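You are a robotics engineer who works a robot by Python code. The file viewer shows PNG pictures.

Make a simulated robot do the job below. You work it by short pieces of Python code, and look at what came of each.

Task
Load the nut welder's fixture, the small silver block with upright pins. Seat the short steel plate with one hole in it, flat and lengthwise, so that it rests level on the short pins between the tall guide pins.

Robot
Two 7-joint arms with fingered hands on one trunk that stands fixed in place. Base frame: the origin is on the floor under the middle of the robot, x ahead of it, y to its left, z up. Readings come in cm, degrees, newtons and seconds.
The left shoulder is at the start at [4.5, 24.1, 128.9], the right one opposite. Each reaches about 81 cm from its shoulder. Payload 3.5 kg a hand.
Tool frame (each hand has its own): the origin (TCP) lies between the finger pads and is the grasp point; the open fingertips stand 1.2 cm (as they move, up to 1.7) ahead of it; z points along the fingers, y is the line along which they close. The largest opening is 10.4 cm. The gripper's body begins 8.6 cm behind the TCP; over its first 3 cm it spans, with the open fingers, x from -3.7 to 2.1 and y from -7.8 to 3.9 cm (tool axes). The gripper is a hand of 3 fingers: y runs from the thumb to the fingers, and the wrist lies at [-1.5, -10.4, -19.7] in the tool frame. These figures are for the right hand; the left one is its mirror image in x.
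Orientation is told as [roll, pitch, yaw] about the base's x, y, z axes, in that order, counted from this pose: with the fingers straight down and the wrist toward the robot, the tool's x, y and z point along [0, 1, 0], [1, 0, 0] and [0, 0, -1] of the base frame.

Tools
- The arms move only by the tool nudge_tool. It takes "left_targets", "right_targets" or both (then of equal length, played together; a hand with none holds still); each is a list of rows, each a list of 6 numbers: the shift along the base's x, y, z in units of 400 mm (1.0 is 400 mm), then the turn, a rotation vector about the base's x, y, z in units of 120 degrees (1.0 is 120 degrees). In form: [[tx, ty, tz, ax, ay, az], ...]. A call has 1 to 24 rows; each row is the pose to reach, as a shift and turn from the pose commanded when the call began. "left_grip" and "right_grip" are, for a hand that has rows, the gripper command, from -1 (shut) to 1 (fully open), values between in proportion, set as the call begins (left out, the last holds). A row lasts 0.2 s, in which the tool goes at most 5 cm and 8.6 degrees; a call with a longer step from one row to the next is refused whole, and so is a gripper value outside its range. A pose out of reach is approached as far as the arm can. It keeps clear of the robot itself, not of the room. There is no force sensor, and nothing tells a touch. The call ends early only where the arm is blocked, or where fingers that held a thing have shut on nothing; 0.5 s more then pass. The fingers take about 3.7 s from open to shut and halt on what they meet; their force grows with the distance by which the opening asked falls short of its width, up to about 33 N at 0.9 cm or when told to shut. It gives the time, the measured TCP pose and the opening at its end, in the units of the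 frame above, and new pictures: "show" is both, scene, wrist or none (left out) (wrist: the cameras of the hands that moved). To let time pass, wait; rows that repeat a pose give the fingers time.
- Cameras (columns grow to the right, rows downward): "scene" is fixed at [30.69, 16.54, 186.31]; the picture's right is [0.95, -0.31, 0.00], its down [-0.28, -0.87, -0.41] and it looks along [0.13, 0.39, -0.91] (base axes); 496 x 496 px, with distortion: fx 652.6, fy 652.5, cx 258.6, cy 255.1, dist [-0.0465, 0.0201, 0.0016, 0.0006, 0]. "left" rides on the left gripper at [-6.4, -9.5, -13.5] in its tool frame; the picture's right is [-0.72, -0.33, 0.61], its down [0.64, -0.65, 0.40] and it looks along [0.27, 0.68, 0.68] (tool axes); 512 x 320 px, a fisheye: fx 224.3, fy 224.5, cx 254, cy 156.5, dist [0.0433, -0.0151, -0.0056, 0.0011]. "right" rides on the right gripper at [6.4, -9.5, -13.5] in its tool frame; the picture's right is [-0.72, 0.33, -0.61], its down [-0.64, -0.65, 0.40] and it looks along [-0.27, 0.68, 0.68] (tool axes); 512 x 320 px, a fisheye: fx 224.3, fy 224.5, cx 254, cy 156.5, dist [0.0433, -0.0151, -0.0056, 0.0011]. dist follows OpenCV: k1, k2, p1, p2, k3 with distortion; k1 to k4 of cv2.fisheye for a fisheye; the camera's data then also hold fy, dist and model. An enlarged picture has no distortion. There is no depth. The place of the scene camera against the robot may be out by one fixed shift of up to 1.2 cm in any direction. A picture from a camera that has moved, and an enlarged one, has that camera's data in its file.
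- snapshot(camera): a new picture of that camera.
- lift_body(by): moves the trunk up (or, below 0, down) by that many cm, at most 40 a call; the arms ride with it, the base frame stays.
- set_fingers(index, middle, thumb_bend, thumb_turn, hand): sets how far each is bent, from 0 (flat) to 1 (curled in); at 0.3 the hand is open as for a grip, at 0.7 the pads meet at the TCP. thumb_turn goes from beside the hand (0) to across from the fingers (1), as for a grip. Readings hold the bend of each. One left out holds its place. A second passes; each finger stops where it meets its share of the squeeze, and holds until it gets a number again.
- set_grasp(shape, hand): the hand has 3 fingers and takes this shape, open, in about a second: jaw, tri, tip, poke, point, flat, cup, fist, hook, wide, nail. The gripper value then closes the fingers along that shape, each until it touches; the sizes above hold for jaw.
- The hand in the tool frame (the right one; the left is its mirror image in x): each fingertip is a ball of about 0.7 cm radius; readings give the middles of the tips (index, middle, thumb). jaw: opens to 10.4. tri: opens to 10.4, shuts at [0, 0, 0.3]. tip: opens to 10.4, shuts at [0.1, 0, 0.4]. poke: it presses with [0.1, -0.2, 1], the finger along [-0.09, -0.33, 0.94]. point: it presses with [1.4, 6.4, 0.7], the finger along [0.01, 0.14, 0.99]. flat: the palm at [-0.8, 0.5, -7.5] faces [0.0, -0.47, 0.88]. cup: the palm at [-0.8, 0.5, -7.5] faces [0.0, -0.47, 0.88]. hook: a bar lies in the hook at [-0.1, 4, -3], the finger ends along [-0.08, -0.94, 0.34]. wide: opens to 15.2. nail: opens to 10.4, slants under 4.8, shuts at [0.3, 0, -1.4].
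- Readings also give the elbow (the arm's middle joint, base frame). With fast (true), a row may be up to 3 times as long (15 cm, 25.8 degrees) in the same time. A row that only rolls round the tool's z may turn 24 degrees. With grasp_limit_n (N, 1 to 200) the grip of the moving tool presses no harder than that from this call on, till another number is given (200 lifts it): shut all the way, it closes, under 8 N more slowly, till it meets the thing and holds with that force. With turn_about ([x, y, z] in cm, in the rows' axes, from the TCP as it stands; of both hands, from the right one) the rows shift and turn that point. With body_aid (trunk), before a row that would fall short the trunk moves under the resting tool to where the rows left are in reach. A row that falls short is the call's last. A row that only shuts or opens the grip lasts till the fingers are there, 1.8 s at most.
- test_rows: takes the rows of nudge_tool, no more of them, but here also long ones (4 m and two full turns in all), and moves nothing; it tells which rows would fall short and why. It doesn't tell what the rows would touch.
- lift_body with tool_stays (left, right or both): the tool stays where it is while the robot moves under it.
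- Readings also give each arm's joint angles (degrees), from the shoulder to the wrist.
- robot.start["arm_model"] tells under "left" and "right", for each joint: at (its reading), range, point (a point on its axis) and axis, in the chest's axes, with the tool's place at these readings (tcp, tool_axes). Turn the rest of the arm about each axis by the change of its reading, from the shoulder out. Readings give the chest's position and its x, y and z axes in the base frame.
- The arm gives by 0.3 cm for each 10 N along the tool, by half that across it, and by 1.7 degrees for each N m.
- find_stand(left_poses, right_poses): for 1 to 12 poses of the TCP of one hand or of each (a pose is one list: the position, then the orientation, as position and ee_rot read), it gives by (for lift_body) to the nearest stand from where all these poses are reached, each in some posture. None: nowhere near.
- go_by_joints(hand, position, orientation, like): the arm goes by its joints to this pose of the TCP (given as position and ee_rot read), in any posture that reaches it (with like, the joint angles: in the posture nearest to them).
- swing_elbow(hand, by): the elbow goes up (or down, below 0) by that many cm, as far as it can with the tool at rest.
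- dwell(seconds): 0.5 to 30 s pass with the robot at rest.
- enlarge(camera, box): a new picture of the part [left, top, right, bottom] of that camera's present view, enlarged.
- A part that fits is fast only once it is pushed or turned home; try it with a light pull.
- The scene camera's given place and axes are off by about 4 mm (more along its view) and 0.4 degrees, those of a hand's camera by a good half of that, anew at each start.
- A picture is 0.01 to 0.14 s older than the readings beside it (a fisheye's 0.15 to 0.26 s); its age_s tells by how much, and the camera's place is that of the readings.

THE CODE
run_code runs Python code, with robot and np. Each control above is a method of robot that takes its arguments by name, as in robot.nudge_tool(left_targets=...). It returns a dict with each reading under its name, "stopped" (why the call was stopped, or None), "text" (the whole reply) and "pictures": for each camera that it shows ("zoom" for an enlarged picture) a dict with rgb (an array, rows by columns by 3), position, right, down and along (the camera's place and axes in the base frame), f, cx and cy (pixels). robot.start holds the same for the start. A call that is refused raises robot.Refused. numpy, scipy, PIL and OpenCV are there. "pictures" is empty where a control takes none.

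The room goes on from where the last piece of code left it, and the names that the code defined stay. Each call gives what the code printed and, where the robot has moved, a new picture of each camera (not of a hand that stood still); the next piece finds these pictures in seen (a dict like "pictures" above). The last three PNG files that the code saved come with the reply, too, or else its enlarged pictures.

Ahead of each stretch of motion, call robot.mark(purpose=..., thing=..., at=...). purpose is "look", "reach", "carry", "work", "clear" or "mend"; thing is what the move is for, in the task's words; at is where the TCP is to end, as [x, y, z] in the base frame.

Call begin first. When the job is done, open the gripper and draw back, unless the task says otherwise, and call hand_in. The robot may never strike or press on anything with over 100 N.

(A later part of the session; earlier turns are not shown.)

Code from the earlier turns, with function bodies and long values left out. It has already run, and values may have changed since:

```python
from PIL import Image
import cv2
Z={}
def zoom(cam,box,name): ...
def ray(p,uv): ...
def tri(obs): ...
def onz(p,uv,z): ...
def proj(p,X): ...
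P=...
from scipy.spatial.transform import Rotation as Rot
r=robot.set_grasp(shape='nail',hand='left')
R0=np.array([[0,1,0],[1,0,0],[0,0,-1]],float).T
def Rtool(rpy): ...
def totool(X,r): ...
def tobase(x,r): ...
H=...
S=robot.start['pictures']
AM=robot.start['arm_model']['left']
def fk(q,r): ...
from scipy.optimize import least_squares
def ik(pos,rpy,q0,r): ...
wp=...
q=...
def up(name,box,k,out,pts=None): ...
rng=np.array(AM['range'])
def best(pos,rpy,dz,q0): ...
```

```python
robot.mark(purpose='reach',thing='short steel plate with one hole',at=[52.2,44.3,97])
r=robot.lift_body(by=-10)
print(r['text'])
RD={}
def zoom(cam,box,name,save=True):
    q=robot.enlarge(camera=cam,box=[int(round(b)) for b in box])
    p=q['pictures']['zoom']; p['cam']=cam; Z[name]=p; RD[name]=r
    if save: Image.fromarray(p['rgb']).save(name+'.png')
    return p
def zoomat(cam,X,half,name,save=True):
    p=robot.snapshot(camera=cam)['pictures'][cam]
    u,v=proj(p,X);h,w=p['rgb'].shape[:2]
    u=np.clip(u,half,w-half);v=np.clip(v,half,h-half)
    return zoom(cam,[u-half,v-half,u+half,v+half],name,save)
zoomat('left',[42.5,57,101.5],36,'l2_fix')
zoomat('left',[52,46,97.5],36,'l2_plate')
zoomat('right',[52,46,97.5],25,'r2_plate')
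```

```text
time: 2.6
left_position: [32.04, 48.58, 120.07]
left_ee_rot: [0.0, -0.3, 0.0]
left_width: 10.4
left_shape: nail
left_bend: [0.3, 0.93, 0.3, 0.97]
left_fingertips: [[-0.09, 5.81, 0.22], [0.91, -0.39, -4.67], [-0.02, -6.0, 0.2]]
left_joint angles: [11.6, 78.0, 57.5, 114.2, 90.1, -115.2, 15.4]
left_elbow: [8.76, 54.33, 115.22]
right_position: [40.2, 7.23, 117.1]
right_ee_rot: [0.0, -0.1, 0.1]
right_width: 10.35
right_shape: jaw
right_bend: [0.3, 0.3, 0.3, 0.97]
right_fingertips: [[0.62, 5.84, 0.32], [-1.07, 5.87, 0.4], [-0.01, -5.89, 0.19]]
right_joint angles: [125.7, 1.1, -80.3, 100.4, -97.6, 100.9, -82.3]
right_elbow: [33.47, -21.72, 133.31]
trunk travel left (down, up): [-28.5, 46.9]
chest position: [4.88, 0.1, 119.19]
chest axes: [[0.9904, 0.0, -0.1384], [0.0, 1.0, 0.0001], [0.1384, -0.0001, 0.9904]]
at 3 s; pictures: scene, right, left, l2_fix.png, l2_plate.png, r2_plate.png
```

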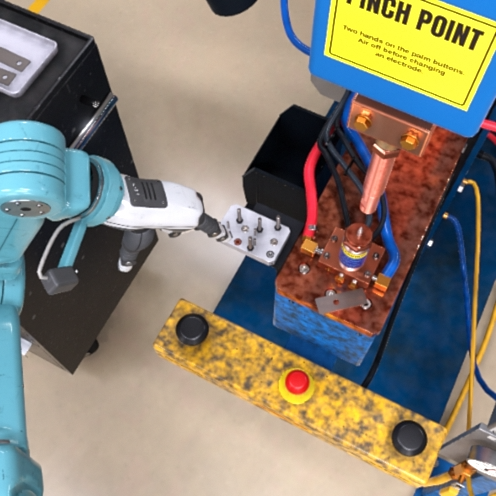

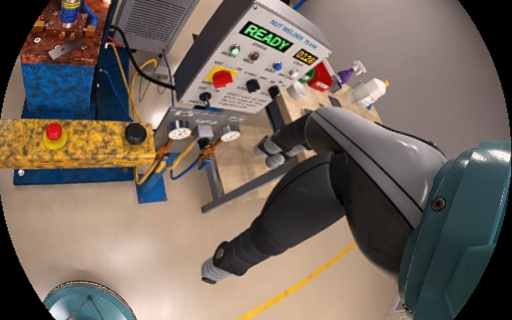

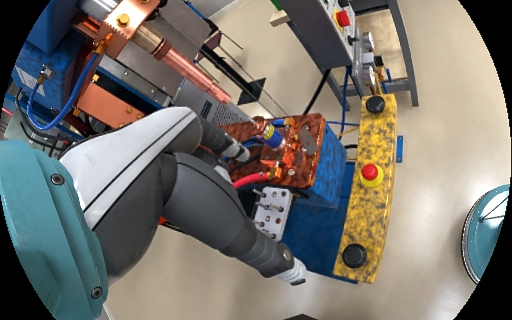

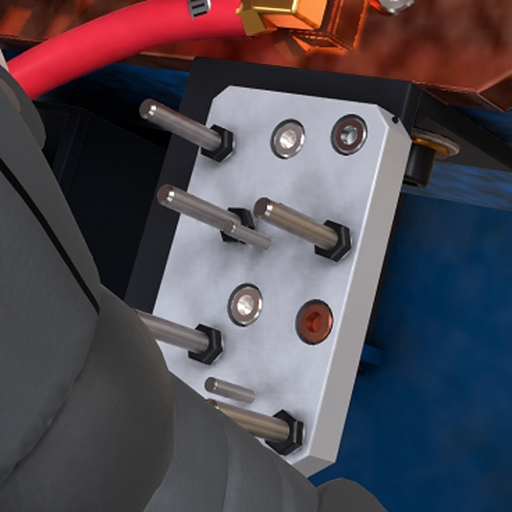

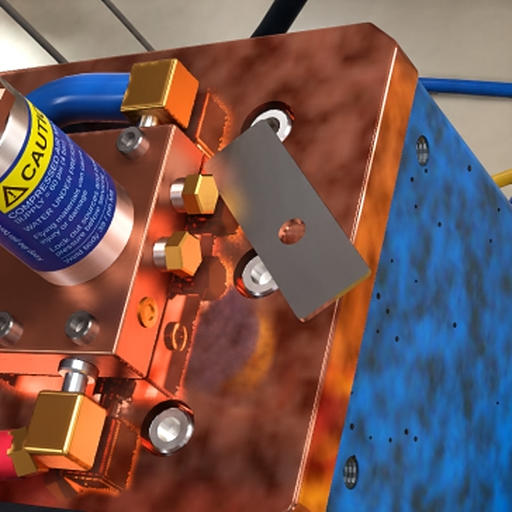

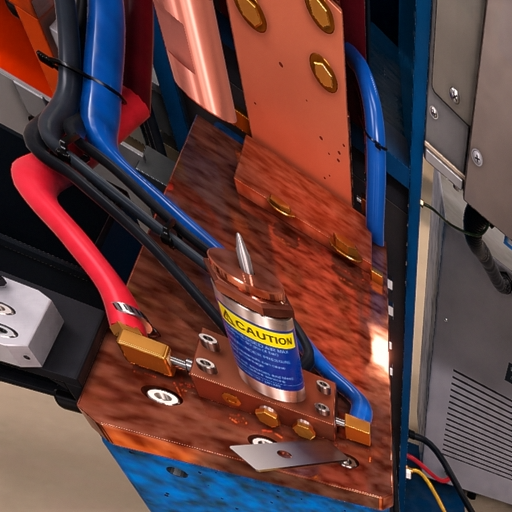

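```python
zoom('scene',[0,10,100,110],'s_tray')
def path_rows(cur_p,cur_R,wps,maxd=3.5,maxa=7.5,ease=True):
    # wps: list of (pos, rpy); smooth path through them
    from scipy.interpolate import PchipInterpolator
    P=[np.zeros(6)]
    for p,rpy in wps:
        Rm=Rtool(rpy) if np.shape(rpy)==(3,) else rpy
        P.append(np.r_[np.array(p)-cur_p,np.degrees(Rot.from_matrix(Rm@cur_R.T).as_rotvec())])
    P=np.array(P)
    seg=np.maximum(np.linalg.norm(np.diff(P[:,:3],axis=0),axis=1)/maxd,np.linalg.norm(np.diff(P[:,3:],axis=0),axis=1)/maxa)
    t=np.r_[0,np.cumsum(np.maximum(seg,1e-3))]
    f=PchipInterpolator(t,P)
    n=max(1,int(np.ceil(t[-1])))
    while True:
        s=np.linspace(0,1,n+1)
        if ease: s=0.5*s+0.5*(3*s**2-2*s**3)
        Q=f(s*t[-1]);d=np.diff(Q,axis=0)
        if np.linalg.norm(d[:,:3],axis=1).max()<=maxd*1.12 and np.linalg.norm(d[:,3:],axis=1).max()<=maxa*1.12:break
        n+=1
    return [list(map(float,np.r_[q[:3]/40,q[3:]/120])) for q in Q[1:]]
rows=path_rows(np.array(r['left_position']),Rtool(r['left_ee_rot']),[([49.5,43,103.5],[0,0,85.7])])
print(len(rows));print(robot.test_rows(left_targets=rows)['text'])
rows2=path_rows(np.array(r['left_position']),Rtool(r['left_ee_rot']),[([49.5,43,103.5],[0,0,85.7]),([52.3,44.3,96.5],[0,0,85.7])])
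print(len(rows2));print(robot.test_rows(left_targets=rows2)['text'])
```

```text
13
every row is in reach
left fingertips at the last pose, as now bent (base frame): [[50.1, 48.9, 103.1], [48.6, 42.8, 108.1], [49.1, 37.1, 103.2]]
20
every row is in reach
left fingertips at the last pose, as now bent (base frame): [[52.9, 50.2, 96.1], [51.4, 44.1, 101.1], [51.9, 38.4, 96.2]]
at 3 s; pictures: scene, s_tray.png
```

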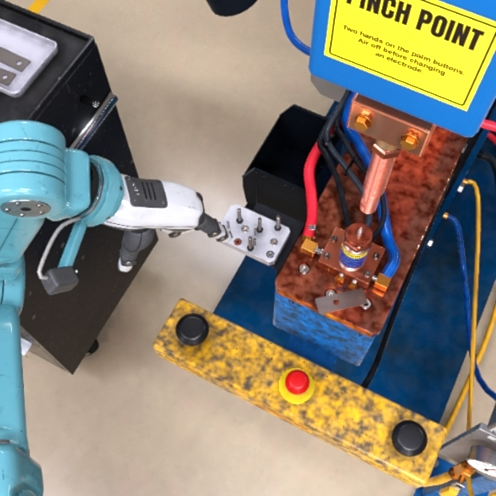

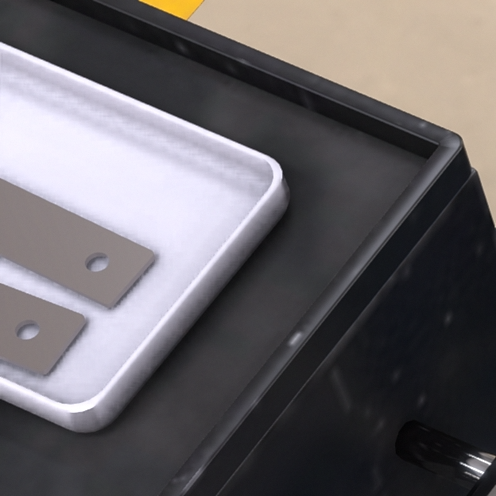

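```python
robot.mark(purpose='reach',thing='short steel plate with one hole',at=[49.5,43,103.5])
r=robot.nudge_tool(left_targets=rows,left_grip=2*3.6/10.4-1)
print(r['text'])
zoomat('left',[52,45,99],70,'l3_wide')
zoomat('left',[52.5,44.5,97.5],45,'l3_plate')
zoomat('scene',[51,46,105],60,'s3_hand')
```

```text
time: 5.8
left_position: [49.58, 42.87, 103.44]
left_ee_rot: [0.0, 0.5, 85.7]
left_width: 3.51
left_shape: nail
left_bend: [0.67, 0.93, 0.47, 1.0]
left_fingertips: [[-0.2, 2.52, -1.33], [0.91, -0.39, -4.67], [-0.14, -2.58, -1.51]]
left_joint angles: [-38.4, 131.3, 36.9, 100.7, 84.0, -90.0, 125.8]
left_elbow: [23.95, 45.62, 131.87]
right_position: [40.25, 7.25, 116.98]
right_ee_rot: [0.0, 0.0, 0.0]
right_width: 10.35
right_shape: jaw
right_bend: [0.3, 0.3, 0.3, 0.97]
right_fingertips: [[0.62, 5.84, 0.32], [-1.07, 5.87, 0.4], [-0.01, -5.89, 0.19]]
right_joint angles: [125.8, 1.1, -80.2, 100.3, -97.6, 101.0, -82.4]
right_elbow: [33.5, -21.89, 133.34]
left joints allow a turn about the tool's z of: [230.0, -80.0]
trunk travel left (down, up): [-28.5, 46.9]
chest position: [5.08, -0.06, 119.01]
chest axes: [[0.9902, 0.0, -0.14], [0.0, 1.0, 0.0], [0.14, 0.0, 0.9902]]
at 6 s; pictures: scene, left, l3_wide.png, l3_plate.png, s3_hand.png
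```

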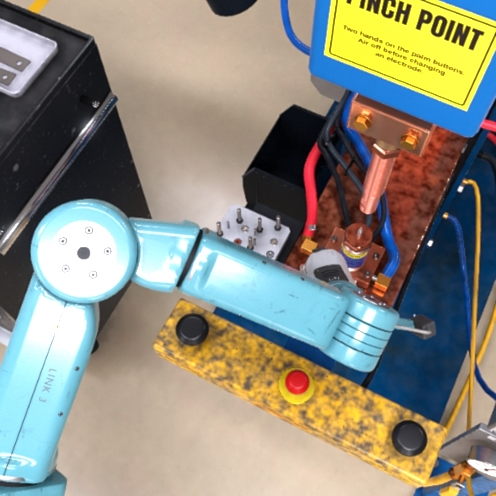

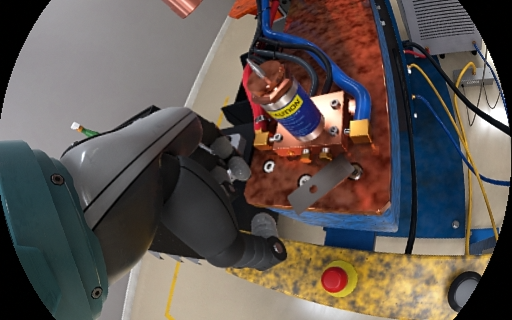

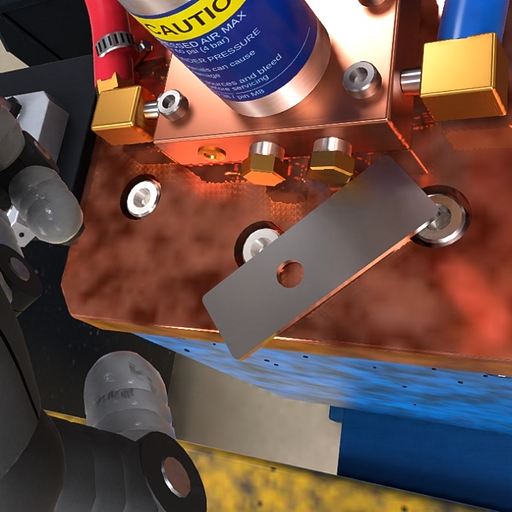

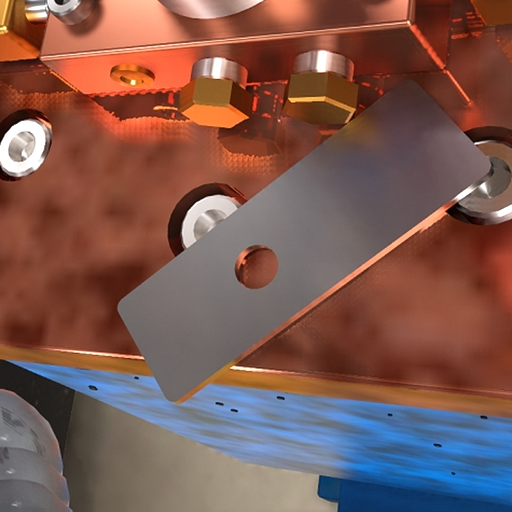

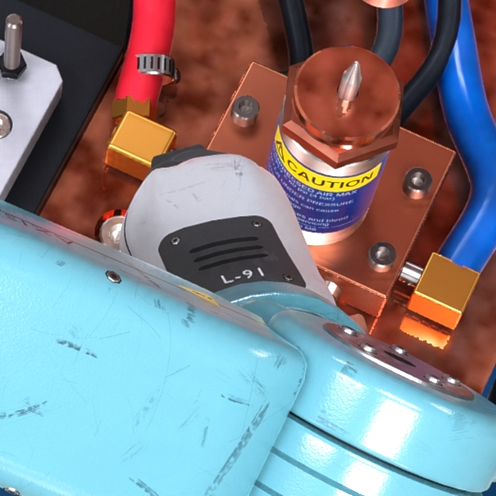

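```python
zoom('left',[180,110,310,280],'l3_fing')
zoom('right',[20,0,110,90],'r3_hand')
zoomat('left',[55.6,49.2,106],60,'l3_el')
```

```text
at 6 s; pictures: l3_fing.png, r3_hand.png, l3_el.png
```

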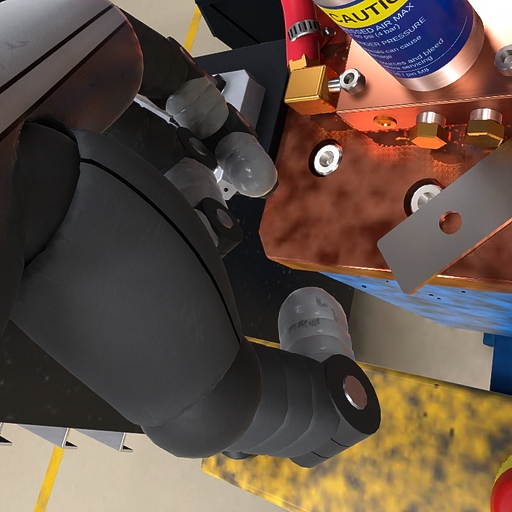

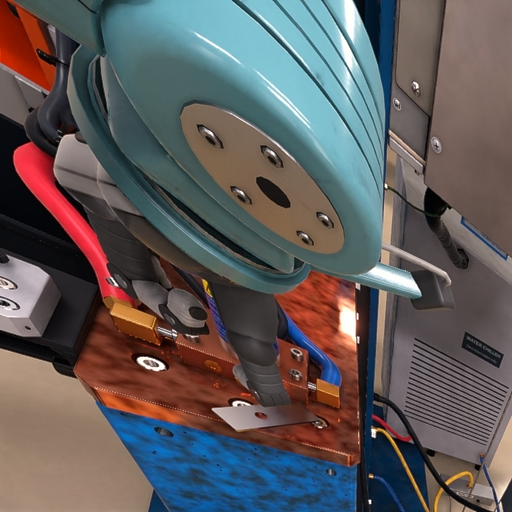

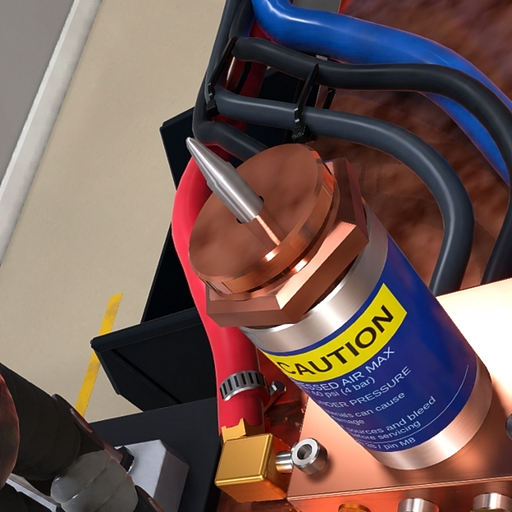

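```python
for n,p in Z.items():
    p.setdefault('cam',{'s':'scene','l':'left','r':'right'}[n[0]])
OB={
'hole':[('s_plate6',(203,251)),('l_plate',(249,261)),('r_plate',(298,302)),('l2_plate',(291,231)),('r2_plate',(284,454)),('l3_plate',(256,267))],
'boltL':[('s_plate',(47,97)),('l_plate',(127,460)),('l2_plate',(171,429)),('l3_plate',(24,147)),('r_plate',(94,220))],
'bolt_blk':[('s_plate',(164,26)),('l_plate',(34,355)),('l2_plate',(78,326)),('l3_el',(305,453)),('r_plate',(167,160))],
'bolt_blk2':[('s_plate',(378,123)),('l_plate',(78,163)),('l2_plate',(130,142)),('l3_wide',(360,76)),('r_plate',(364,212))],
'lowpin':[('s3_hand',(356,63)),('l_head',(336,324)),('r_head',(224,309)),('l3_el',(190,141)),('r2_plate',(238,234))],
'A':[('s_fix6',(39,136)),('l_fix',(186,402))],
'B':[('s_fix6',(161,55)),('l_fix',(95.5,310.5))],
'C':[('s_fix6',(284.5,111)),('l_fix',(125.5,187.5)),('l2_fix',(163,195))],
'D':[('s_fix6',(396,99)),('l_fix',(100.5,100.5)),('l2_fix',(146,108))],
'E':[('s_fix6',(227,223)),('l_fix',(230.5,205)),('l2_fix',(261,208))],
's1':[('s_fix6',(95,132)),('l_fix',(176.5,374.5)),('l2_fix',(210,384))],
'w1':[('s_fix6',(197,174)),('l_fix',(200,293)),('l2_fix',(246,304))],
'red':[('s_fix6',(153,250)),('l_fix',(274,312)),('l2_fix',(315,322))],
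'w2':[('s_fix6',(370,251)),('l_fix',(236,127.5)),('l2_fix',(288,139))],
'g':[('s_fix6',(347,324)),('l_fix',(300.5,126)),('l2_fix',(349,134))],
'dot':[('s_fix6',(357.5,378)),('l_fix',(346,112)),('l2_fix',(395,119))],
}
def montage(OB,out,h=20,k=4):
    rows=[];m=max(len(o) for o in OB.values())
    for key,o in OB.items():
        row=np.zeros((2*h*k,2*h*k*m,3),np.uint8)
        for i,(n,(u,v)) in enumerate(o):
            M=np.array([[k,0,h*k-k*u],[0,k,h*k-k*v]],float)
            im=cv2.warpAffine(Z[n]['rgb'],M,(2*h*k,2*h*k),flags=cv2.INTER_CUBIC)
            cv2.drawMarker(im,(h*k,h*k),(0,255,0),cv2.MARKER_CROSS,11,1)
            cv2.putText(im,key+' '+n,(2,12),0,0.4,(255,255,0),1)
            row[:,i*2*h*k:(i+1)*2*h*k]=im
        rows.append(row)
    Image.fromarray(np.vstack(rows)).save(out+'.png')
montage({k:OB[k] for k in list(OB)[:5]},'m1',h=30,k=3)
CAL={'left':np.zeros(6),'right':np.zeros(6),'scene':np.zeros(6)}
def corr(p,cal=None):
    if isinstance(p,str):p=Z[p]
    c=(cal or CAL)[p['cam']]
    Rm=np.array([p['right'],p['down'],p['along']]).T
    R2=Rm@Rot.from_rotvec(np.radians(c[3:])).as_matrix()
    q=dict(p);q['position']=p['position']+Rm@c[:3];q['right'],q['down'],q['along']=R2.T
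    return q
def BA(OB,extra=None,verbose=True):
    keys=list(OB);X0=np.array([tri(OB[k])[0] for k in keys])
    def unpack(x): return {'left':x[:6],'right':x[6:12],'scene':x[12:18]},x[18:].reshape(-1,3)
    names={n for o in OB.values() for n,_ in o}
    def f(x,det=False):
        cal,X=unpack(x);C={n:corr(n,cal) for n in names};res=[];D={}
        for k,Xk in zip(keys,X):
            for n,uv in OB[k]:
                o,d=ray(C[n],uv);v=Xk-o;e=np.cross(d,v)
                res+=list(e/(0.02+0.0003*np.linalg.norm(v)));D.setdefault(k,[]).append(round(float(np.linalg.norm(e)),2))
        res+=list(cal['left']/([0.15]*3+[0.15]*3))+list(cal['right']/([0.15]*3+[0.15]*3))+list(cal['scene']/([0.6]*3+[0.3]*3))
        if extra: res+=list(extra(cal,dict(zip(keys,X))))
        return D if det else np.array(res)
    s=least_squares(f,np.r_[np.zeros(18),X0.ravel()])
    cal,X=unpack(s.x);D=f(s.x,True);sd=np.sqrt(np.diag(np.linalg.inv(s.jac.T@s.jac)))
    if verbose:
        print(cal,sd[:18])
        for i,k in enumerate(keys):print(k,X[i],sd[18+3*i:21+3*i],D[k])
    return cal,dict(zip(keys,X))
def ex(cal,X):
    a=np.array([X[k][2] for k in 'ABCDE']);b=np.array([X[k][2] for k in ['w1','red','w2','g']])
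    return np.r_[(a-a.mean())/0.02,(b-b.mean())/0.03,(X['bolt_blk'][2]-X['bolt_blk2'][2])/0.03]
CAL,W=BA(OB,ex)
```

```text
{'left': array([-0.12, -0.39,  0.42, -0.31, -0.02,  0.43]), 'right': array([ 0.15, -0.13,  0.21, -0.23, -0.12,  0.21]), 'scene': array([ 0.88, -0.23, -0.43,  0.19, -0.07,  0.32])} [0.1  0.08 0.09 0.09 0.09 0.09 0.11 0.12 0.11 0.11 0.09 0.11 0.33 0.32
 0.26 0.19 0.19 0.15]
hole [52.43 44.62 96.83] [0.04 0.04 0.13] [0.03, 0.04, 0.03, 0.07, 0.02, 0.04]
boltL [49.82 51.23 96.54] [0.04 0.04 0.13] [0.06, 0.02, 0.01, 0.03, 0.04]
bolt_blk [53.26 51.36 99.01] [0.04 0.04 0.13] [0.04, 0.04, 0.04, 0.04, 0.04]
bolt_blk2 [57.93 46.68 98.97] [0.05 0.04 0.13] [0.02, 0.02, 0.09, 0.02, 0.05]
lowpin [ 56.64  49.59 109.19] [0.05 0.05 0.12] [0.06, 0.07, 0.04, 0.07, 0.07]
A [ 39.35  59.65 102.45] [0.07 0.06 0.15] [0.03, 0.02]
B [ 42.83  60.88 102.45] [0.07 0.06 0.15] [0.02, 0.01]
C [ 45.21  58.47 102.45] [0.08 0.05 0.15] [0.01, 0.05, 0.05]
D [ 47.91  57.91 102.45] [0.08 0.05 0.15] [0.01, 0.03, 0.03]
E [ 42.94  55.98 102.45] [0.07 0.05 0.15] [0.02, 0.05, 0.04]
s1 [ 40.87  60.39 100.49] [0.09 0.09 0.2 ] [0.03, 0.03, 0.04]
w1 [43.18 59.38 98.61] [0.07 0.05 0.15] [0.02, 0.03, 0.03]
red [41.47 57.67 98.61] [0.07 0.05 0.15] [0.01, 0.04, 0.04]
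w2 [46.64 55.94 98.61] [0.08 0.05 0.15] [0.0, 0.05, 0.04]
g [45.46 54.2  98.61] [0.07 0.04 0.15] [0.01, 0.03, 0.02]
dot [45.32 52.99 97.94] [0.08 0.05 0.18] [0.02, 0.03, 0.02]
at 6 s; pictures: m1.png
```

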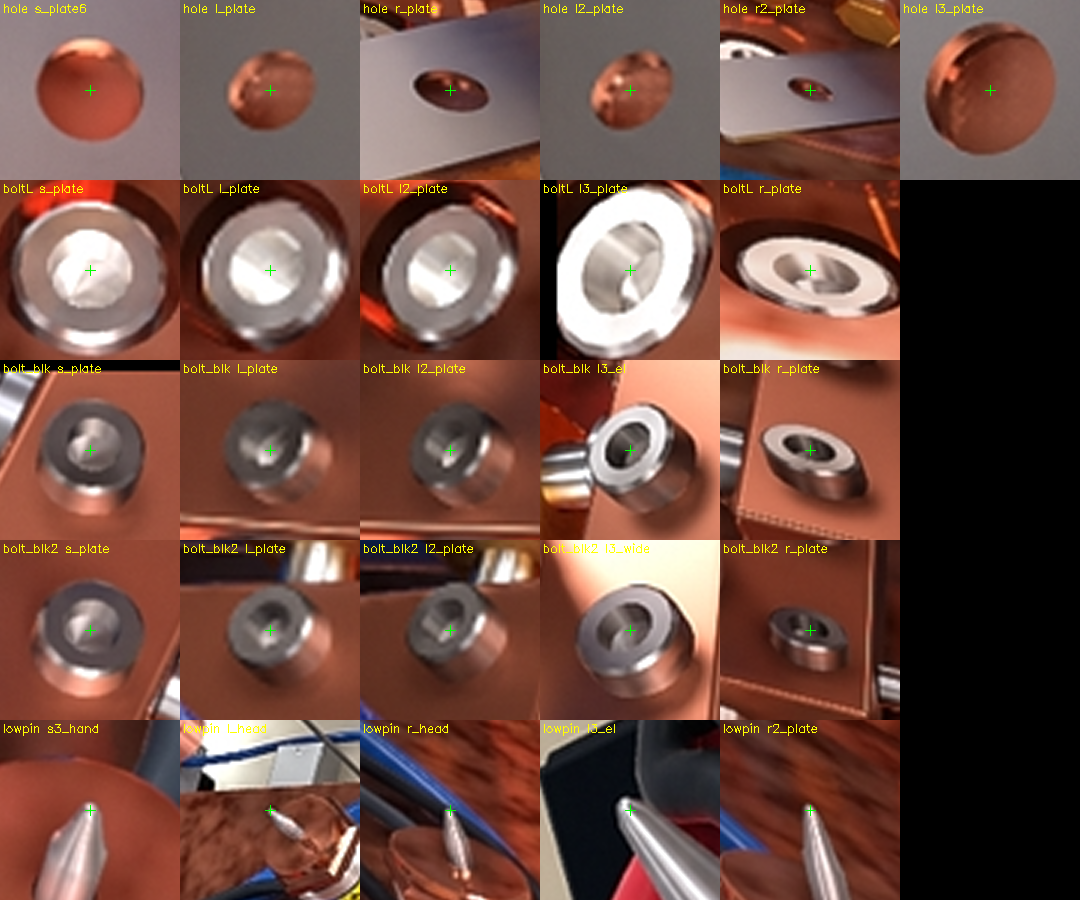

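```python
def drawtips(name,out,k=2):
    im=cv2.resize(Z[name]['rgb'],None,fx=k,fy=k,interpolation=cv2.INTER_CUBIC).copy()
    im=(255*(im/255.)**0.7).astype(np.uint8)
    rr=RD[name]
    for p,col in [(Z[name],(255,255,0)),(corr(name),(0,255,0))]:
        for t in rr['left_fingertips']:
            X=tobase(t,rr);v=X-p['position'];v/=np.linalg.norm(v)
            a=np.cross(v,[0,0,1]);a/=np.linalg.norm(a);b=np.cross(v,a)
            pts=np.array([proj(p,X+0.72*(a*np.cos(s)+b*np.sin(s))) for s in np.linspace(0,2*np.pi,40)])
            cv2.polylines(im,[np.round((pts+0.5)*k-0.5).astype(np.int32)],True,col,1)
    Image.fromarray(im).save(out+'.png')
zoom('left',[205,145,305,245],'l3_tips',False)
drawtips('l3_tips','t1')
for n,rr in [('l_fix',robot.start),('l2_fix',RD['l2_fix']),('l3_plate',RD['l3_plate'])]:
    p=Z[n];Rt=Rtool(rr['left_ee_rot'])
    print(totool(p['position'],rr),np.round(Rt.T@p['right'],4).tolist(),np.round(Rt.T@p['along'],4).tolist())
    pp,RR,_=fk(rr['left_joint angles'],rr);print('   fk',pp-rr['left_position'],np.degrees(Rot.from_matrix(RR@Rt.T).as_rotvec()))
```

```text
[ -6.64  -9.41 -13.66] [-0.7189, -0.3265, 0.6136] [0.2668, 0.6856, 0.6774]
   fk [ 0.06 -0.01 -0.03] [-0.04 -0.05 -0.06]
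[ -6.44  -9.51 -13.71] [-0.7197, -0.3249, 0.6136] [0.27, 0.6833, 0.6785]
   fk [-0.11  0.13 -0.01] [ 0.04  0.   -0.04]
[ -6.55  -9.64 -13.71] [-0.7185, -0.3244, 0.6153] [0.2692, 0.6859, 0.6761]
   fk [ 0.07 -0.02 -0.13] [ 0.08 -0.02  0.02]
at 6 s; pictures: t1.png
```

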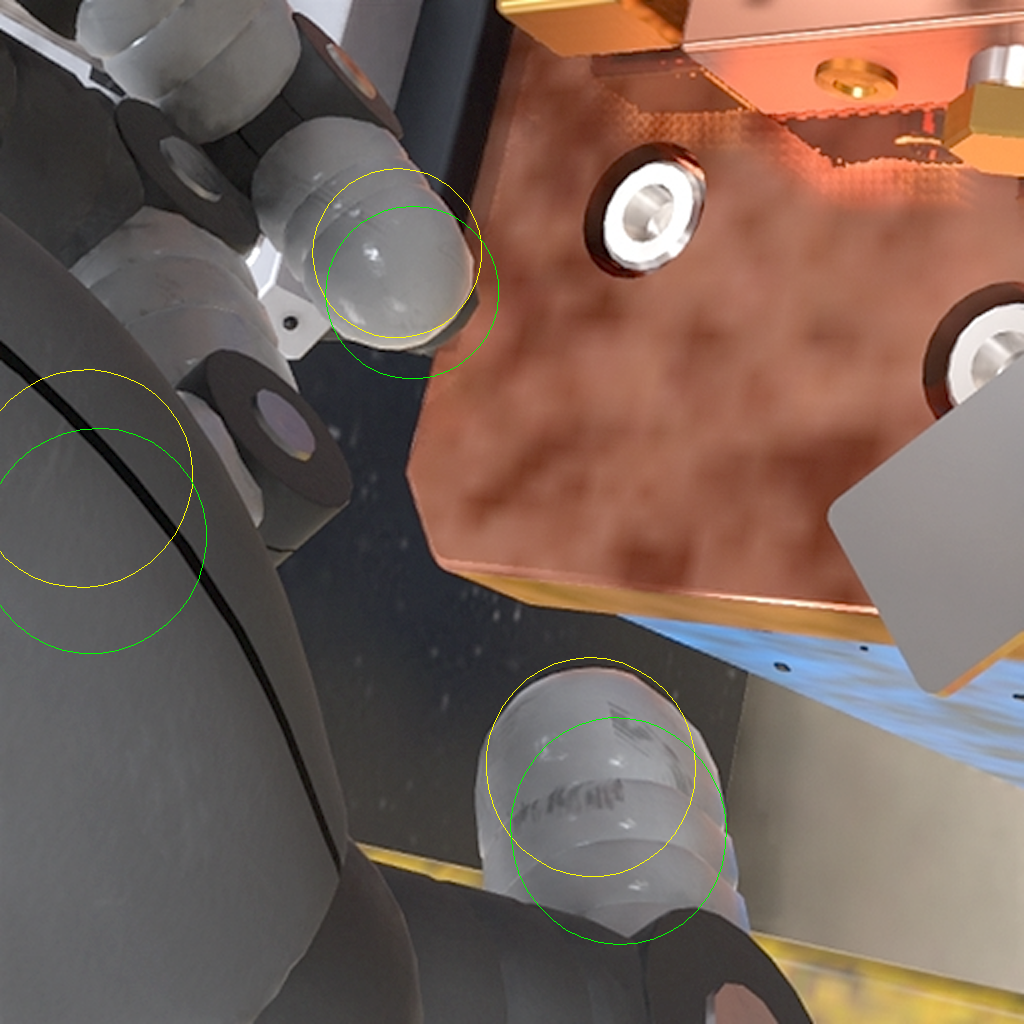

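```python
NOM={'left':np.array([-6.42,-9.48,-13.53]),'right':np.array([6.42,-9.48,-13.53])}
def ortho(rt,al):
    al=np.array(al)/np.linalg.norm(al);rt=np.array(rt)-al*(al@rt);rt/=np.linalg.norm(rt);return np.array([rt,np.cross(al,rt),al]).T
NR={'left':ortho([-0.719,-0.326,0.6138],[0.268,0.6847,0.6777]),'right':ortho([-0.719,0.326,-0.6138],[-0.268,0.6847,0.6777])}
for n in Z:
    if n not in RD: RD[n]=robot.start
def station(n): return (Z[n]['cam'],)+tuple(np.round(RD[n][Z[n]['cam']+'_position'],2))
def st_meas(n):
    c=Z[n]['cam'];p=Z[n];rr=RD[n]
    Rc=np.array([p['right'],p['down'],p['along']]).T@NR[c].T
    Rr=Rtool(rr[c+'_ee_rot'])
    Rm=Rot.from_matrix([Rc,Rr]).mean().as_matrix()
    return 0.5*(p['position']-Rm@NOM[c])+0.5*np.array(rr[c+'_position']),Rm
ST={}
def toolpose(n,st=None):
    t,Rm=SM.setdefault(station(n),None) or SM.__setitem__(station(n),st_meas(n)) or SM[station(n)]
    e=(ST if st is None else st).get(station(n),np.zeros(6))
    return t+e[:3],Rot.from_rotvec(np.radians(e[3:])).as_matrix()@Rm
SM={}
def corr(n,cal=None,st=None,intool=False):
    p=Z[n];cam=p['cam'];c=(cal or CAL)[cam]
    if cam=='scene':
        Rm=np.array([p['right'],p['down'],p['along']]).T;o=p['position']
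    else:
        t,Rt=(np.zeros(3),np.eye(3)) if intool else toolpose(n,st)
        Rm=Rt@NR[cam];o=t+Rt@NOM[cam]
    R2=Rm@Rot.from_rotvec(np.radians(c[3:])).as_matrix()
    q=dict(p);q['position']=o+Rm@c[:3];q['right'],q['down'],q['along']=R2.T
    return q
TIP=[('l3_tips',0,(194.7,132.7)),('l3_tips',2,(295,387))]
def BA(OB,extra=None,verbose=True):
    keys=list(OB);X0=np.array([tri(OB[k])[0] for k in keys])
    names={n for o in OB.values() for n,_ in o}
    sts=sorted({station(n) for n in names if Z[n]['cam']!='scene'});ns=len(sts)
    def unpack(x): return {'left':x[:6],'right':x[6:12],'scene':x[12:18]},dict(zip(sts,x[18:18+6*ns].reshape(-1,6))),x[18+6*ns:].reshape(-1,3)
    def f(x,det=False):
        cal,st,X=unpack(x);C={n:corr(n,cal,st) for n in names};res=[];D={}
        for k,Xk in zip(keys,X):
            for n,uv in OB[k]:
                o,d=ray(C[n],uv);v=Xk-o;e=v-d*(d@v)
                res+=list(e/(0.015+0.0002*np.linalg.norm(v))/(2.5 if k=='lowpin' else 1));D.setdefault(k,[]).append(round(float(np.linalg.norm(e)),2))
        for n,i,uv in TIP:
            o,d=ray(corr(n,cal,st,True),uv);v=np.array(RD[n]['left_fingertips'][i])-o;res+=list((v-d*(d@v))/0.06)
        res+=list(cal['left']/0.15)+list(cal['right']/0.15)+list(cal['scene']/([0.6]*3+[0.3]*3))+list(x[18:18+6*ns]/0.09)
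        if extra: res+=list(extra(cal,dict(zip(keys,X))))
        return D if det else np.array(res)
    s=least_squares(f,np.r_[np.zeros(18+6*ns),X0.ravel()],max_nfev=8)
    cal,st,X=unpack(s.x);D=f(s.x,True);sd=np.sqrt(np.diag(np.linalg.inv(s.jac.T@s.jac)))
    if verbose:
        print('chi2',2*s.cost,cal,sd[:18])
        for k in sts:print([str(a) for a in k],st[k])
        for i,k in enumerate(keys):print(k,X[i],sd[18+6*ns+3*i:21+6*ns+3*i],D[k])
    return cal,st,dict(zip(keys,X))
OB['boltL']=[('s_plate',(47,96.3)),('l_plate',(126,459)),('l2_plate',(168.7,428.3)),('l3_plate',(21.7,146)),('r_plate',(94.5,219))]
OB['bolt_blk']=[('s_plate',(165.3,23.7)),('l_plate',(32.5,352.5)),('l2_plate',(77.3,324)),('l3_el',(304,451.3)),('r_plate',(167,159))]
OB['bolt_blk2']=[('s_plate',(377.5,121.5)),('l_plate',(77.5,161)),('l2_plate',(128.3,139.3)),('l3_wide',(357.7,74.7)),('r_plate',(363.3,211.5))]
OB['lowpin']=[('s3_hand',(356,62)),('l_head',(336,324)),('r_head',(224,309.5)),('l3_el',(189,138.5)),('r2_plate',(238,234))]
CAL,ST,W=BA(OB,ex)
drawtips('l3_tips','t1')
```

```text
chi2 31.461659711994212 {'left': array([ 0.01, -0.03,  0.17,  0.19,  0.01, -0.03]), 'right': array([ 0.11, -0.04,  0.15, -0.01,  0.15,  0.  ]), 'scene': array([ 0.5 , -0.06, -0.75,  0.12,  0.13,  0.06])} [0.05 0.05 0.1  0.12 0.11 0.12 0.12 0.12 0.12 0.12 0.12 0.12 0.35 0.33
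 0.27 0.2  0.21 0.15]
['left', '31.95', '48.76', '129.97'] [ 0.   -0.03  0.02 -0.05 -0.03  0.  ]
['left', '32.04', '48.58', '120.07'] [ 0.02 -0.02  0.02  0.02  0.01 -0.03]
['left', '49.58', '42.87', '103.44'] [-0.09  0.09 -0.05  0.02  0.    0.01]
['right', '40.2', '7.23', '117.1'] [ 0.06 -0.05 -0.03 -0.02  0.01 -0.06]
['right', '40.22', '7.25', '126.91'] [ 0.    0.01  0.02 -0.01 -0.02  0.03]
hole [52.38 44.35 96.88] [0.08 0.08 0.14] [0.02, 0.02, 0.01, 0.02, 0.0, 0.02]
boltL [49.77 50.98 96.59] [0.08 0.08 0.14] [0.01, 0.02, 0.01, 0.01, 0.03]
bolt_blk [53.19 51.06 99.15] [0.08 0.09 0.13] [0.01, 0.01, 0.01, 0.01, 0.01]
bolt_blk2 [57.82 46.4  99.14] [0.09 0.09 0.13] [0.02, 0.01, 0.01, 0.01, 0.02]
lowpin [ 56.52  49.45 109.14] [0.09 0.1  0.12] [0.03, 0.04, 0.05, 0.04, 0.06]
A [ 39.16  59.41 102.38] [0.08 0.1  0.14] [0.01, 0.01]
B [ 42.65  60.65 102.37] [0.09 0.1  0.14] [0.01, 0.0]
C [ 45.07  58.23 102.37] [0.09 0.1  0.14] [0.01, 0.02, 0.02]
D [ 47.78  57.69 102.38] [0.09 0.09 0.14] [0.01, 0.01, 0.01]
E [ 42.79  55.74 102.37] [0.08 0.09 0.14] [0.01, 0.01, 0.01]
s1 [ 40.7   60.1  100.45] [0.09 0.11 0.18] [0.02, 0.0, 0.01]
w1 [43.02 59.08 98.61] [0.09 0.1  0.15] [0.01, 0.01, 0.01]
red [41.32 57.37 98.6 ] [0.08 0.1  0.15] [0.01, 0.01, 0.01]
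w2 [46.51 55.66 98.61] [0.09 0.09 0.15] [0.01, 0.01, 0.01]
g [45.33 53.92 98.61] [0.09 0.09 0.15] [0.01, 0.0, 0.01]
dot [45.19 52.71 97.95] [0.09 0.09 0.16] [0.02, 0.02, 0.01]
at 6 s; pictures: t1.png
```

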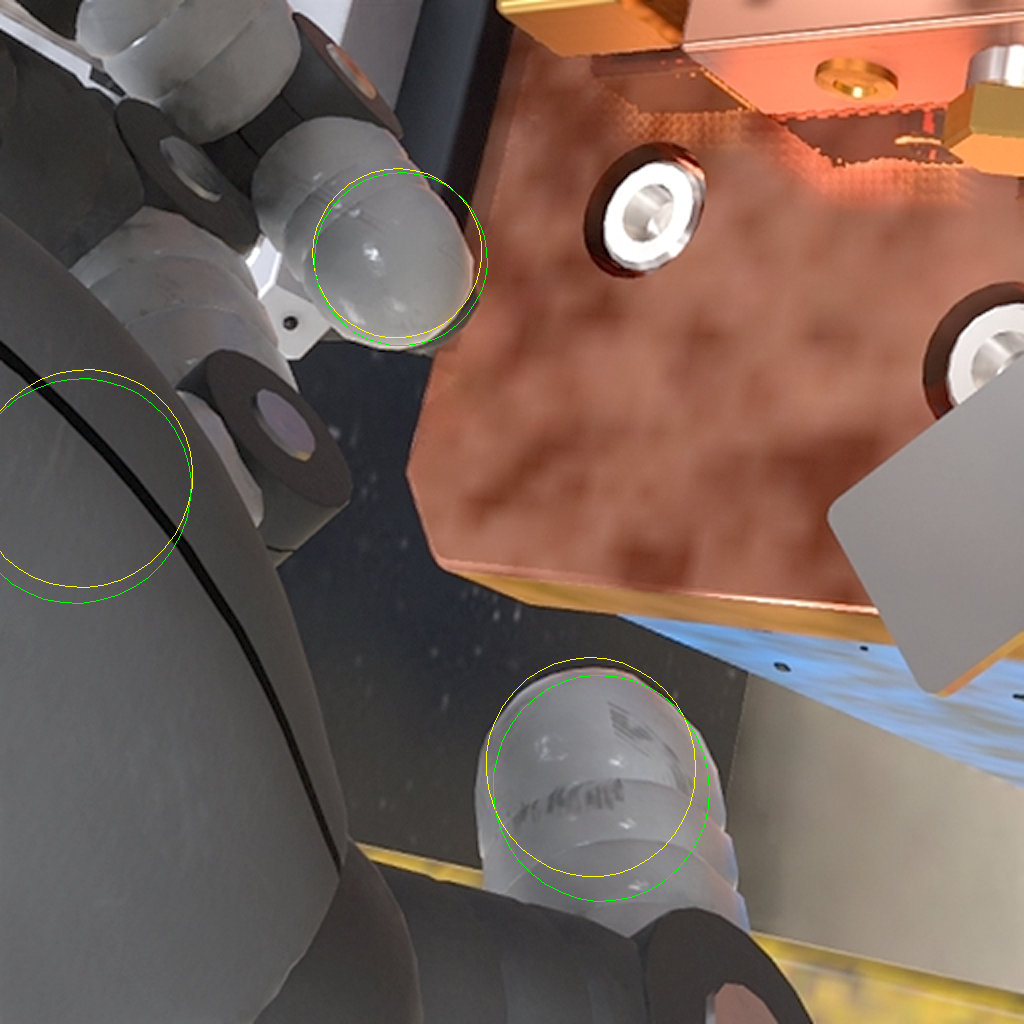

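```python
def topmap(n,z,x0,x1,y0,y1,k=70,grid=True):
    p=corr(n)
    xs=x0+np.arange(int((x1-x0)*k))/k;ys=y1-np.arange(int((y1-y0)*k))/k
    Xg,Yg=np.meshgrid(xs,ys);V=np.stack([Xg,Yg,np.full_like(Xg,z)],-1)-p['position']
    c=V@np.array([p['right'],p['down'],p['along']]).T
    im=cv2.remap(p['rgb'],(p['cx']+p['f']*c[...,0]/c[...,2]).astype('f'),(p['cy']+p['f']*c[...,1]/c[...,2]).astype('f'),cv2.INTER_CUBIC)
    if grid:
        for x in range(int(np.ceil(x0)),int(x1)+1):
            for y in range(int(np.ceil(y0)),int(y1)+1):
                cv2.drawMarker(im,(int((x-x0)*k),int((y1-y)*k)),(0,255,0),cv2.MARKER_CROSS,5,1)
            cv2.putText(im,str(x),(int((x-x0)*k)-8,12),0,0.4,(0,255,0),1)
        for y in range(int(np.ceil(y0)),int(y1)+1): cv2.putText(im,str(y),(0,int((y1-y)*k)+4),0,0.4,(0,255,0),1)
    return im
Image.fromarray(np.vstack([topmap('l3_plate',96.88,48,59,41.5,49),topmap('s_plate6',96.88,48,59,41.5,49)])).save('t1.png')
def tric(o): return tri([(corr(n),uv) for n,uv in o])
P['c_leftback'].append(('l3_plate',(115,305)));P['c_leftfront'].append(('l3_plate',(171,406)));P['c_rightback'].append(('l3_plate',(408,76)));P['c_rightfront'].append(('l3_plate',(497,164)))
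for k in ['c_leftback','c_leftfront','c_rightback','c_rightfront']:
    X,e=tric(P[k]);W[k]=X;print(k,X,e)
print('plug1',tric([('s_plate',(229,160)),('l_plate',(144,281)),('r_plate',(270,240)),('l3_plate',(214,114))]))
print('plug2',tric([('s_plate',(298,191)),('l_plate',(160,218)),('r_plate',(333,256)),('l3_plate',(321,110))]))
print('blkFL',tric([('s_plate',(122,59)),('l_plate',(74,385)),('r_plate',(143,178)),('l3_plate',(41,55))]))
print('blkFR',tric([('s_plate',(386,175)),('l_plate',(125,149)),('r_plate',(386,241)),('l3_plate',(413,22))]))
print('eltop',tric([('s3_hand',(347,97)),('l3_el',(254,212))]))
for uv in [(283,125),(329,160),(296,70),(392,140)]: print(onz(corr('s3_hand'),uv,106.2))
```

```text
c_leftback [49.59 45.81 96.82] [0.01, 0.08, 0.07, 0.02]
c_leftfront [49.4  43.32 96.8 ] [0.03, 0.02, 0.05, 0.03]
c_rightback [56.95 45.24 96.86] [0.04, 0.02, 0.02, 0.04]
c_rightfront [56.78 42.78 96.82] [0.06, 0.05, 0.08, 0.03]
plug1 (array([53.79, 47.16, 97.62]), [0.04, 0.07, 0.1, 0.05])
plug2 (array([55.34, 45.63, 97.51]), [0.05, 0.08, 0.08, 0.05])
blkFL (array([51.81, 50.69, 98.61]), [0.07, 0.12, 0.11, 0.07])
blkFR (array([57.59, 45.04, 98.45]), [0.04, 0.06, 0.07, 0.06])
eltop (array([ 56.49,  49.27, 107.03]), [0.06, 0.06])
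[ 54.27  49.29 106.2 ]
[ 55.26  47.62 106.2 ]
[ 55.43  51.07 106.2 ]
[ 57.52  47.66 106.2 ]
at 6 s; pictures: t1.png
```

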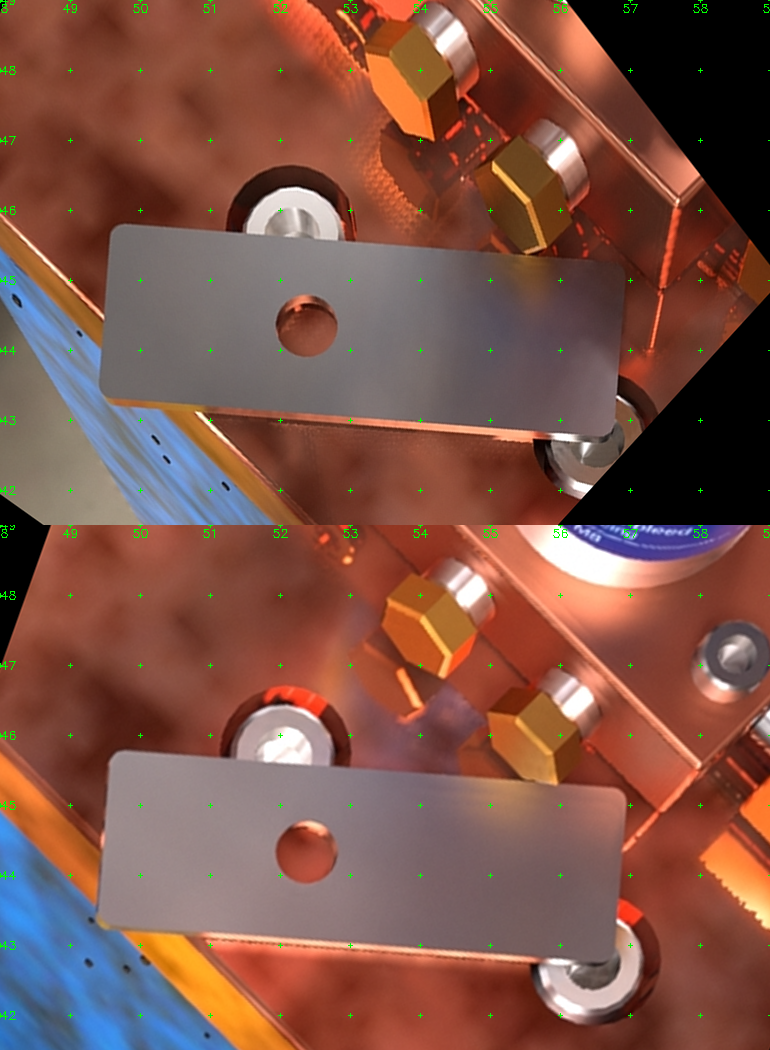

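```python
t1,R1=toolpose('l_hand')
for k,o in H.items():
    X,e=tric(o);print(k,R1.T@(X-t1),e)
zoom('left',[180,100,260,200],'l3_idx',False)
im=cv2.resize(Z['l3_idx']['rgb'],None,fx=2,fy=2,interpolation=cv2.INTER_CUBIC);Image.fromarray((255*(im/255.)**0.55).astype(np.uint8)).save('t1.png')
im=cv2.resize(Z['r3_hand']['rgb'][200:450,70:320],None,fx=4,fy=4,interpolation=cv2.INTER_CUBIC);Image.fromarray((255*(im/255.)**0.6).astype(np.uint8)).save('t2.png')
def onx(n,uv,x):
    o,d=ray(corr(n,intool=True),uv);return o+d*(x-o[0])/d[0]
for x in [-0.9,-1.1,-1.3]:print('iDIP',onx('l3_tips',(174.5,34),x))
for x in [-0.3,0,0.3]:print('mDIP',onx('l3_tips',(142.5,212.5),x))
for x in [-1.2,-1.5]:print('tIP',onx('l3_fing',(353,392),x))
```

```text
iDIP [-0.47  5.31 -0.32] [0.07, 0.07]
iPIP [-1.09  4.38 -3.26] [0.07, 0.07]
mDIP [ 0.09  0.7  -2.75] [0.13, 0.13]
tIP [-1.02 -5.38 -1.98] [0.01, 0.01]
iDIP [-0.9   3.8  -2.08]
iDIP [-1.1   3.32 -2.49]
iDIP [-1.3   2.85 -2.9 ]
mDIP [-0.3  -0.48 -3.87]
mDIP [ 0.   -0.04 -3.4 ]
mDIP [ 0.3   0.4  -2.93]
tIP [-1.2  -5.18 -3.05]
tIP [-1.5  -5.42 -3.65]
at 6 s; pictures: t1.png, t2.png
```

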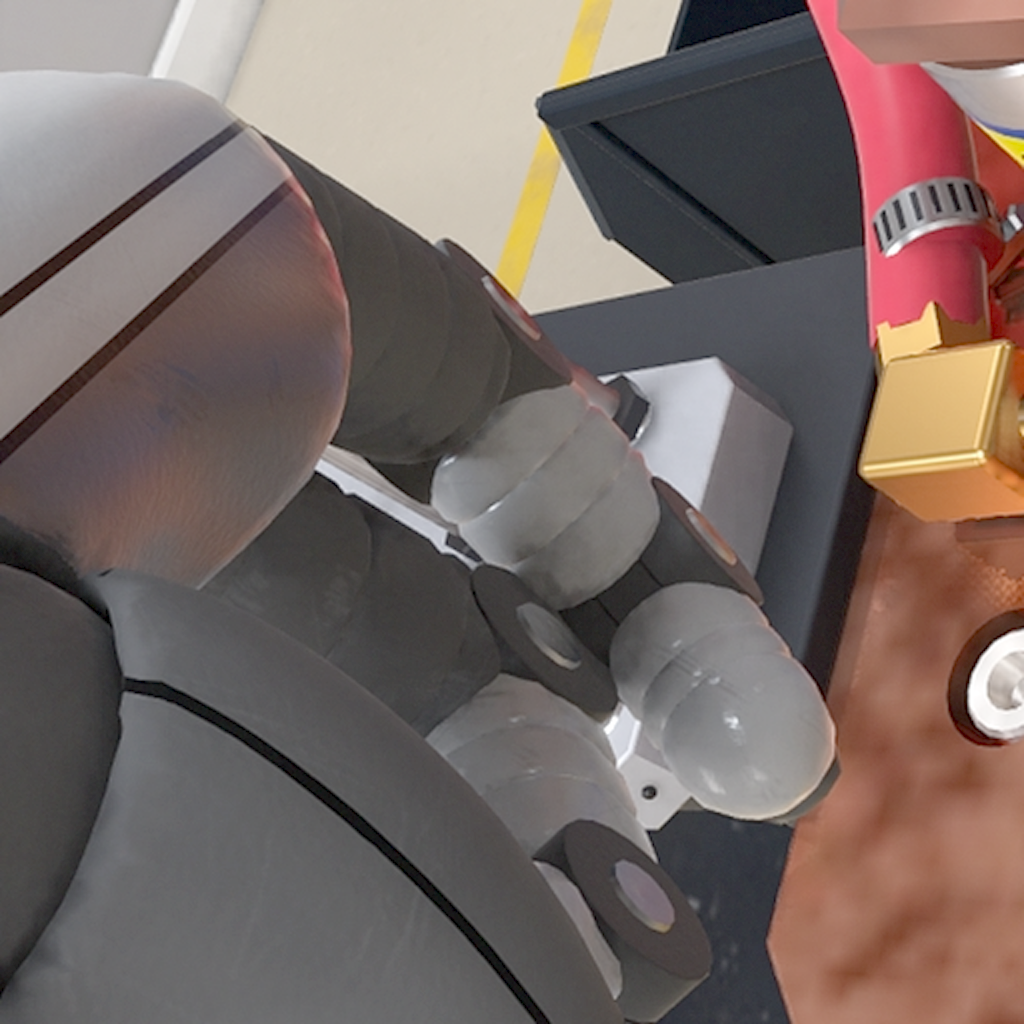

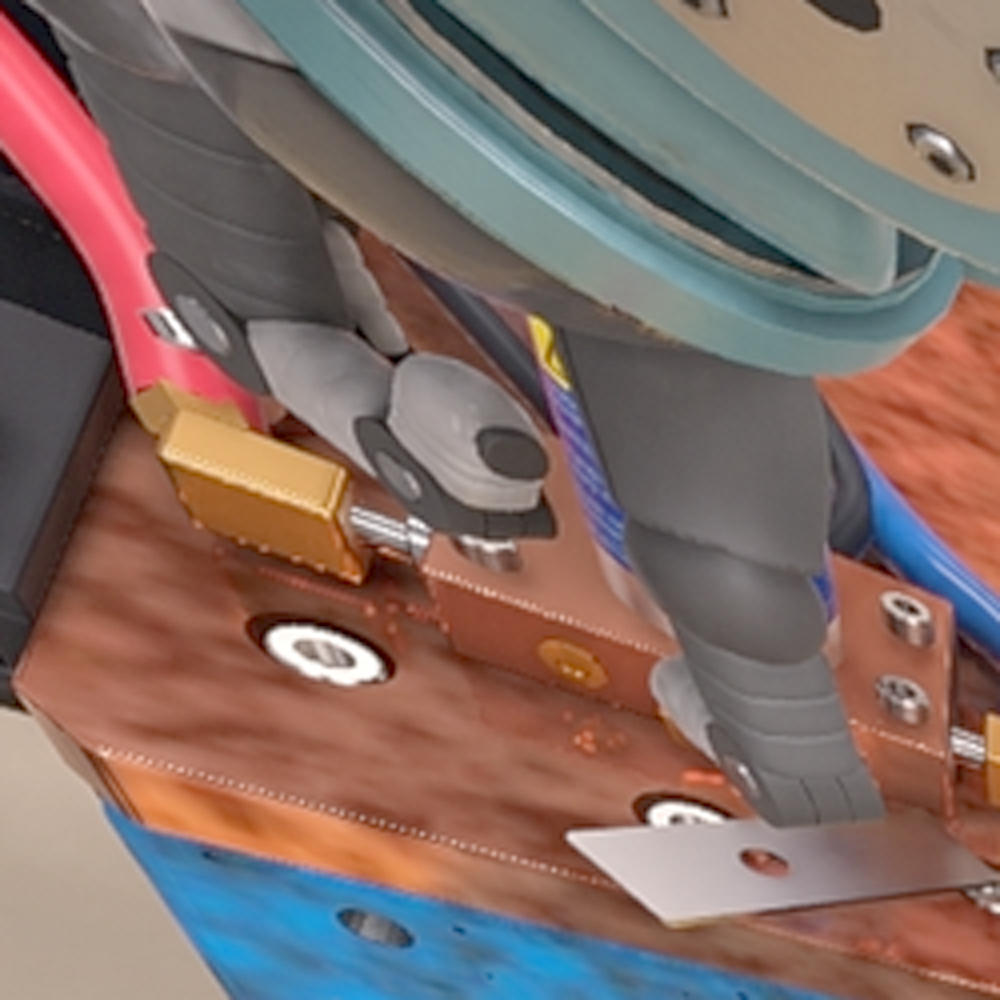

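```python
t3,R3=toolpose('l3_idx');print(t3,Rot.from_matrix(R3@R0.T).as_euler('xyz',degrees=True))
def onx_r(uv,x):
    o,d=ray(corr('r3_hand'),(70+(uv[0]+.5)/4-.5,200+(uv[1]+.5)/4-.5));o=R3.T@(o-t3);d=R3.T@d;return o,d
for nm,ul,ur in [('mPIP',(274,317),(203,325)),('mDIP',(322,448),(398,475))]:
    o1,d1=ray(corr('l3_idx',intool=True),ul);o2,d2=onx_r(ur,0)
    s=np.linalg.solve(np.array([d1[1:],-d2[1:]]).T,(o2-o1)[1:])
    print(nm,o1+s[0]*d1,o2+s[1]*d2,d1,d2)
    for x in [-0.2,0,0.2,0.4,0.6,0.8]:
        a=onx('l3_idx',ul,x);print('  ',a,o2+d2*(a[1]-o2[1])/d2[1])
for x in [-1.1,-1.3,-1.5,-1.7]:print('iPIP',onx('l3_idx',(255,154),x))
for uv in [(418,380),(396,411),(408,398)]:
    for x in [-0.7,-0.2,0.3]:print('nail',uv,onx('l3_idx',uv,x))
o2,d2=onx_r((742,780),0);print('tIP',[o2+d2*(y-o2[1])/d2[1] for y in (-4.9,-5.2)])
```

```text
[ 49.54  42.89 103.49] [ 0.04  0.43 85.73]
mPIP [ 0.96  4.37 -1.98] [ 1.53  4.37 -1.98] [0.38 0.71 0.59] [-0.33  0.77  0.54]
   [-0.2   2.2  -3.79] [ 2.45  2.2  -3.51]
   [ 0.    2.58 -3.48] [ 2.29  2.58 -3.25]
   [ 0.2   2.95 -3.17] [ 2.13  2.95 -2.98]
   [ 0.4   3.32 -2.86] [ 1.97  3.32 -2.72]
   [ 0.6   3.7  -2.55] [ 1.81  3.7  -2.46]
   [ 0.8   4.07 -2.24] [ 1.66  4.07 -2.2 ]
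mDIP [ 0.45  0.6  -2.7 ] [ 1.65  0.6  -2.7 ] [0.42 0.62 0.66] [-0.35  0.74  0.57]
   [-0.2  -0.34 -3.71] [ 2.09 -0.34 -3.42]
   [ 0.   -0.05 -3.4 ] [ 1.96 -0.05 -3.2 ]
   [ 0.2   0.24 -3.09] [ 1.82  0.24 -2.98]
   [ 0.4   0.53 -2.77] [ 1.68  0.53 -2.75]
   [ 0.6   0.83 -2.46] [ 1.55  0.83 -2.53]
   [ 0.8   1.12 -2.15] [ 1.41  1.12 -2.31]
iPIP [-1.1   5.04 -4.17]
iPIP [-1.3   4.5  -4.52]
iPIP [-1.5   3.96 -4.87]
iPIP [-1.7   3.41 -5.22]
nail (418, 380) [-0.7   1.75 -1.19]
nail (418, 380) [-0.2   2.72 -0.12]
nail (418, 380) [0.3  3.7  0.96]
nail (396, 411) [-0.7   0.55 -2.31]
nail (396, 411) [-0.2   1.42 -1.34]
nail (396, 411) [ 0.3   2.29 -0.36]
nail (408, 398) [-0.7   1.07 -1.78]
nail (408, 398) [-0.2   1.98 -0.76]
nail (408, 398) [0.3  2.9  0.26]
tIP [array([ 1.22, -4.9 , -1.93]), array([ 1.39, -5.2 , -2.22])]
at 6 s; pictures: none, as the robot has not moved
```

```python
robot.mark(purpose='reach',thing='short steel plate with one hole',at=[52.15,44.29,96.7])
rows=path_rows(t3,R3,[([51.8,44.1,99.6],[0,0,85.65]),([52.15,44.29,96.7],[0,0,85.65])],maxd=1.5)
print(len(rows))
r=robot.nudge_tool(left_targets=rows,left_grip=2*3.28/10.4-1)
def show(r):
    for k in ['stopped','time','left_position','left_ee_rot','left_width','left_bend','left_fingertips','left_joint angles']:print(k,r[k])
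show(r)
zoom('left',[190,95,350,255],'l4_plate')
zoom('left',[215,120,295,200],'l4_tips')
zoomat('right',[52,46,97.5],25,'r4_plate')
print(toolpose('l4_plate')[0])
```

```text
6
stopped None
time 7.5
left_position [52.02, 44.46, 96.64]
left_ee_rot [-0.2, -0.1, 85.6]
left_width 3.3
left_bend [0.69, 0.93, 0.5, 1.0]
left_fingertips [[-0.21, 2.41, -1.33], [0.91, -0.39, -4.67], [-0.18, -2.52, -1.54]]
left_joint angles [-49.3, 134.0, 35.3, 93.6, 80.0, -81.2, 127.6]
[52.03 44.42 96.76]
at 7 s; pictures: scene, left, l4_plate.png, l4_tips.png, r4_plate.png
```

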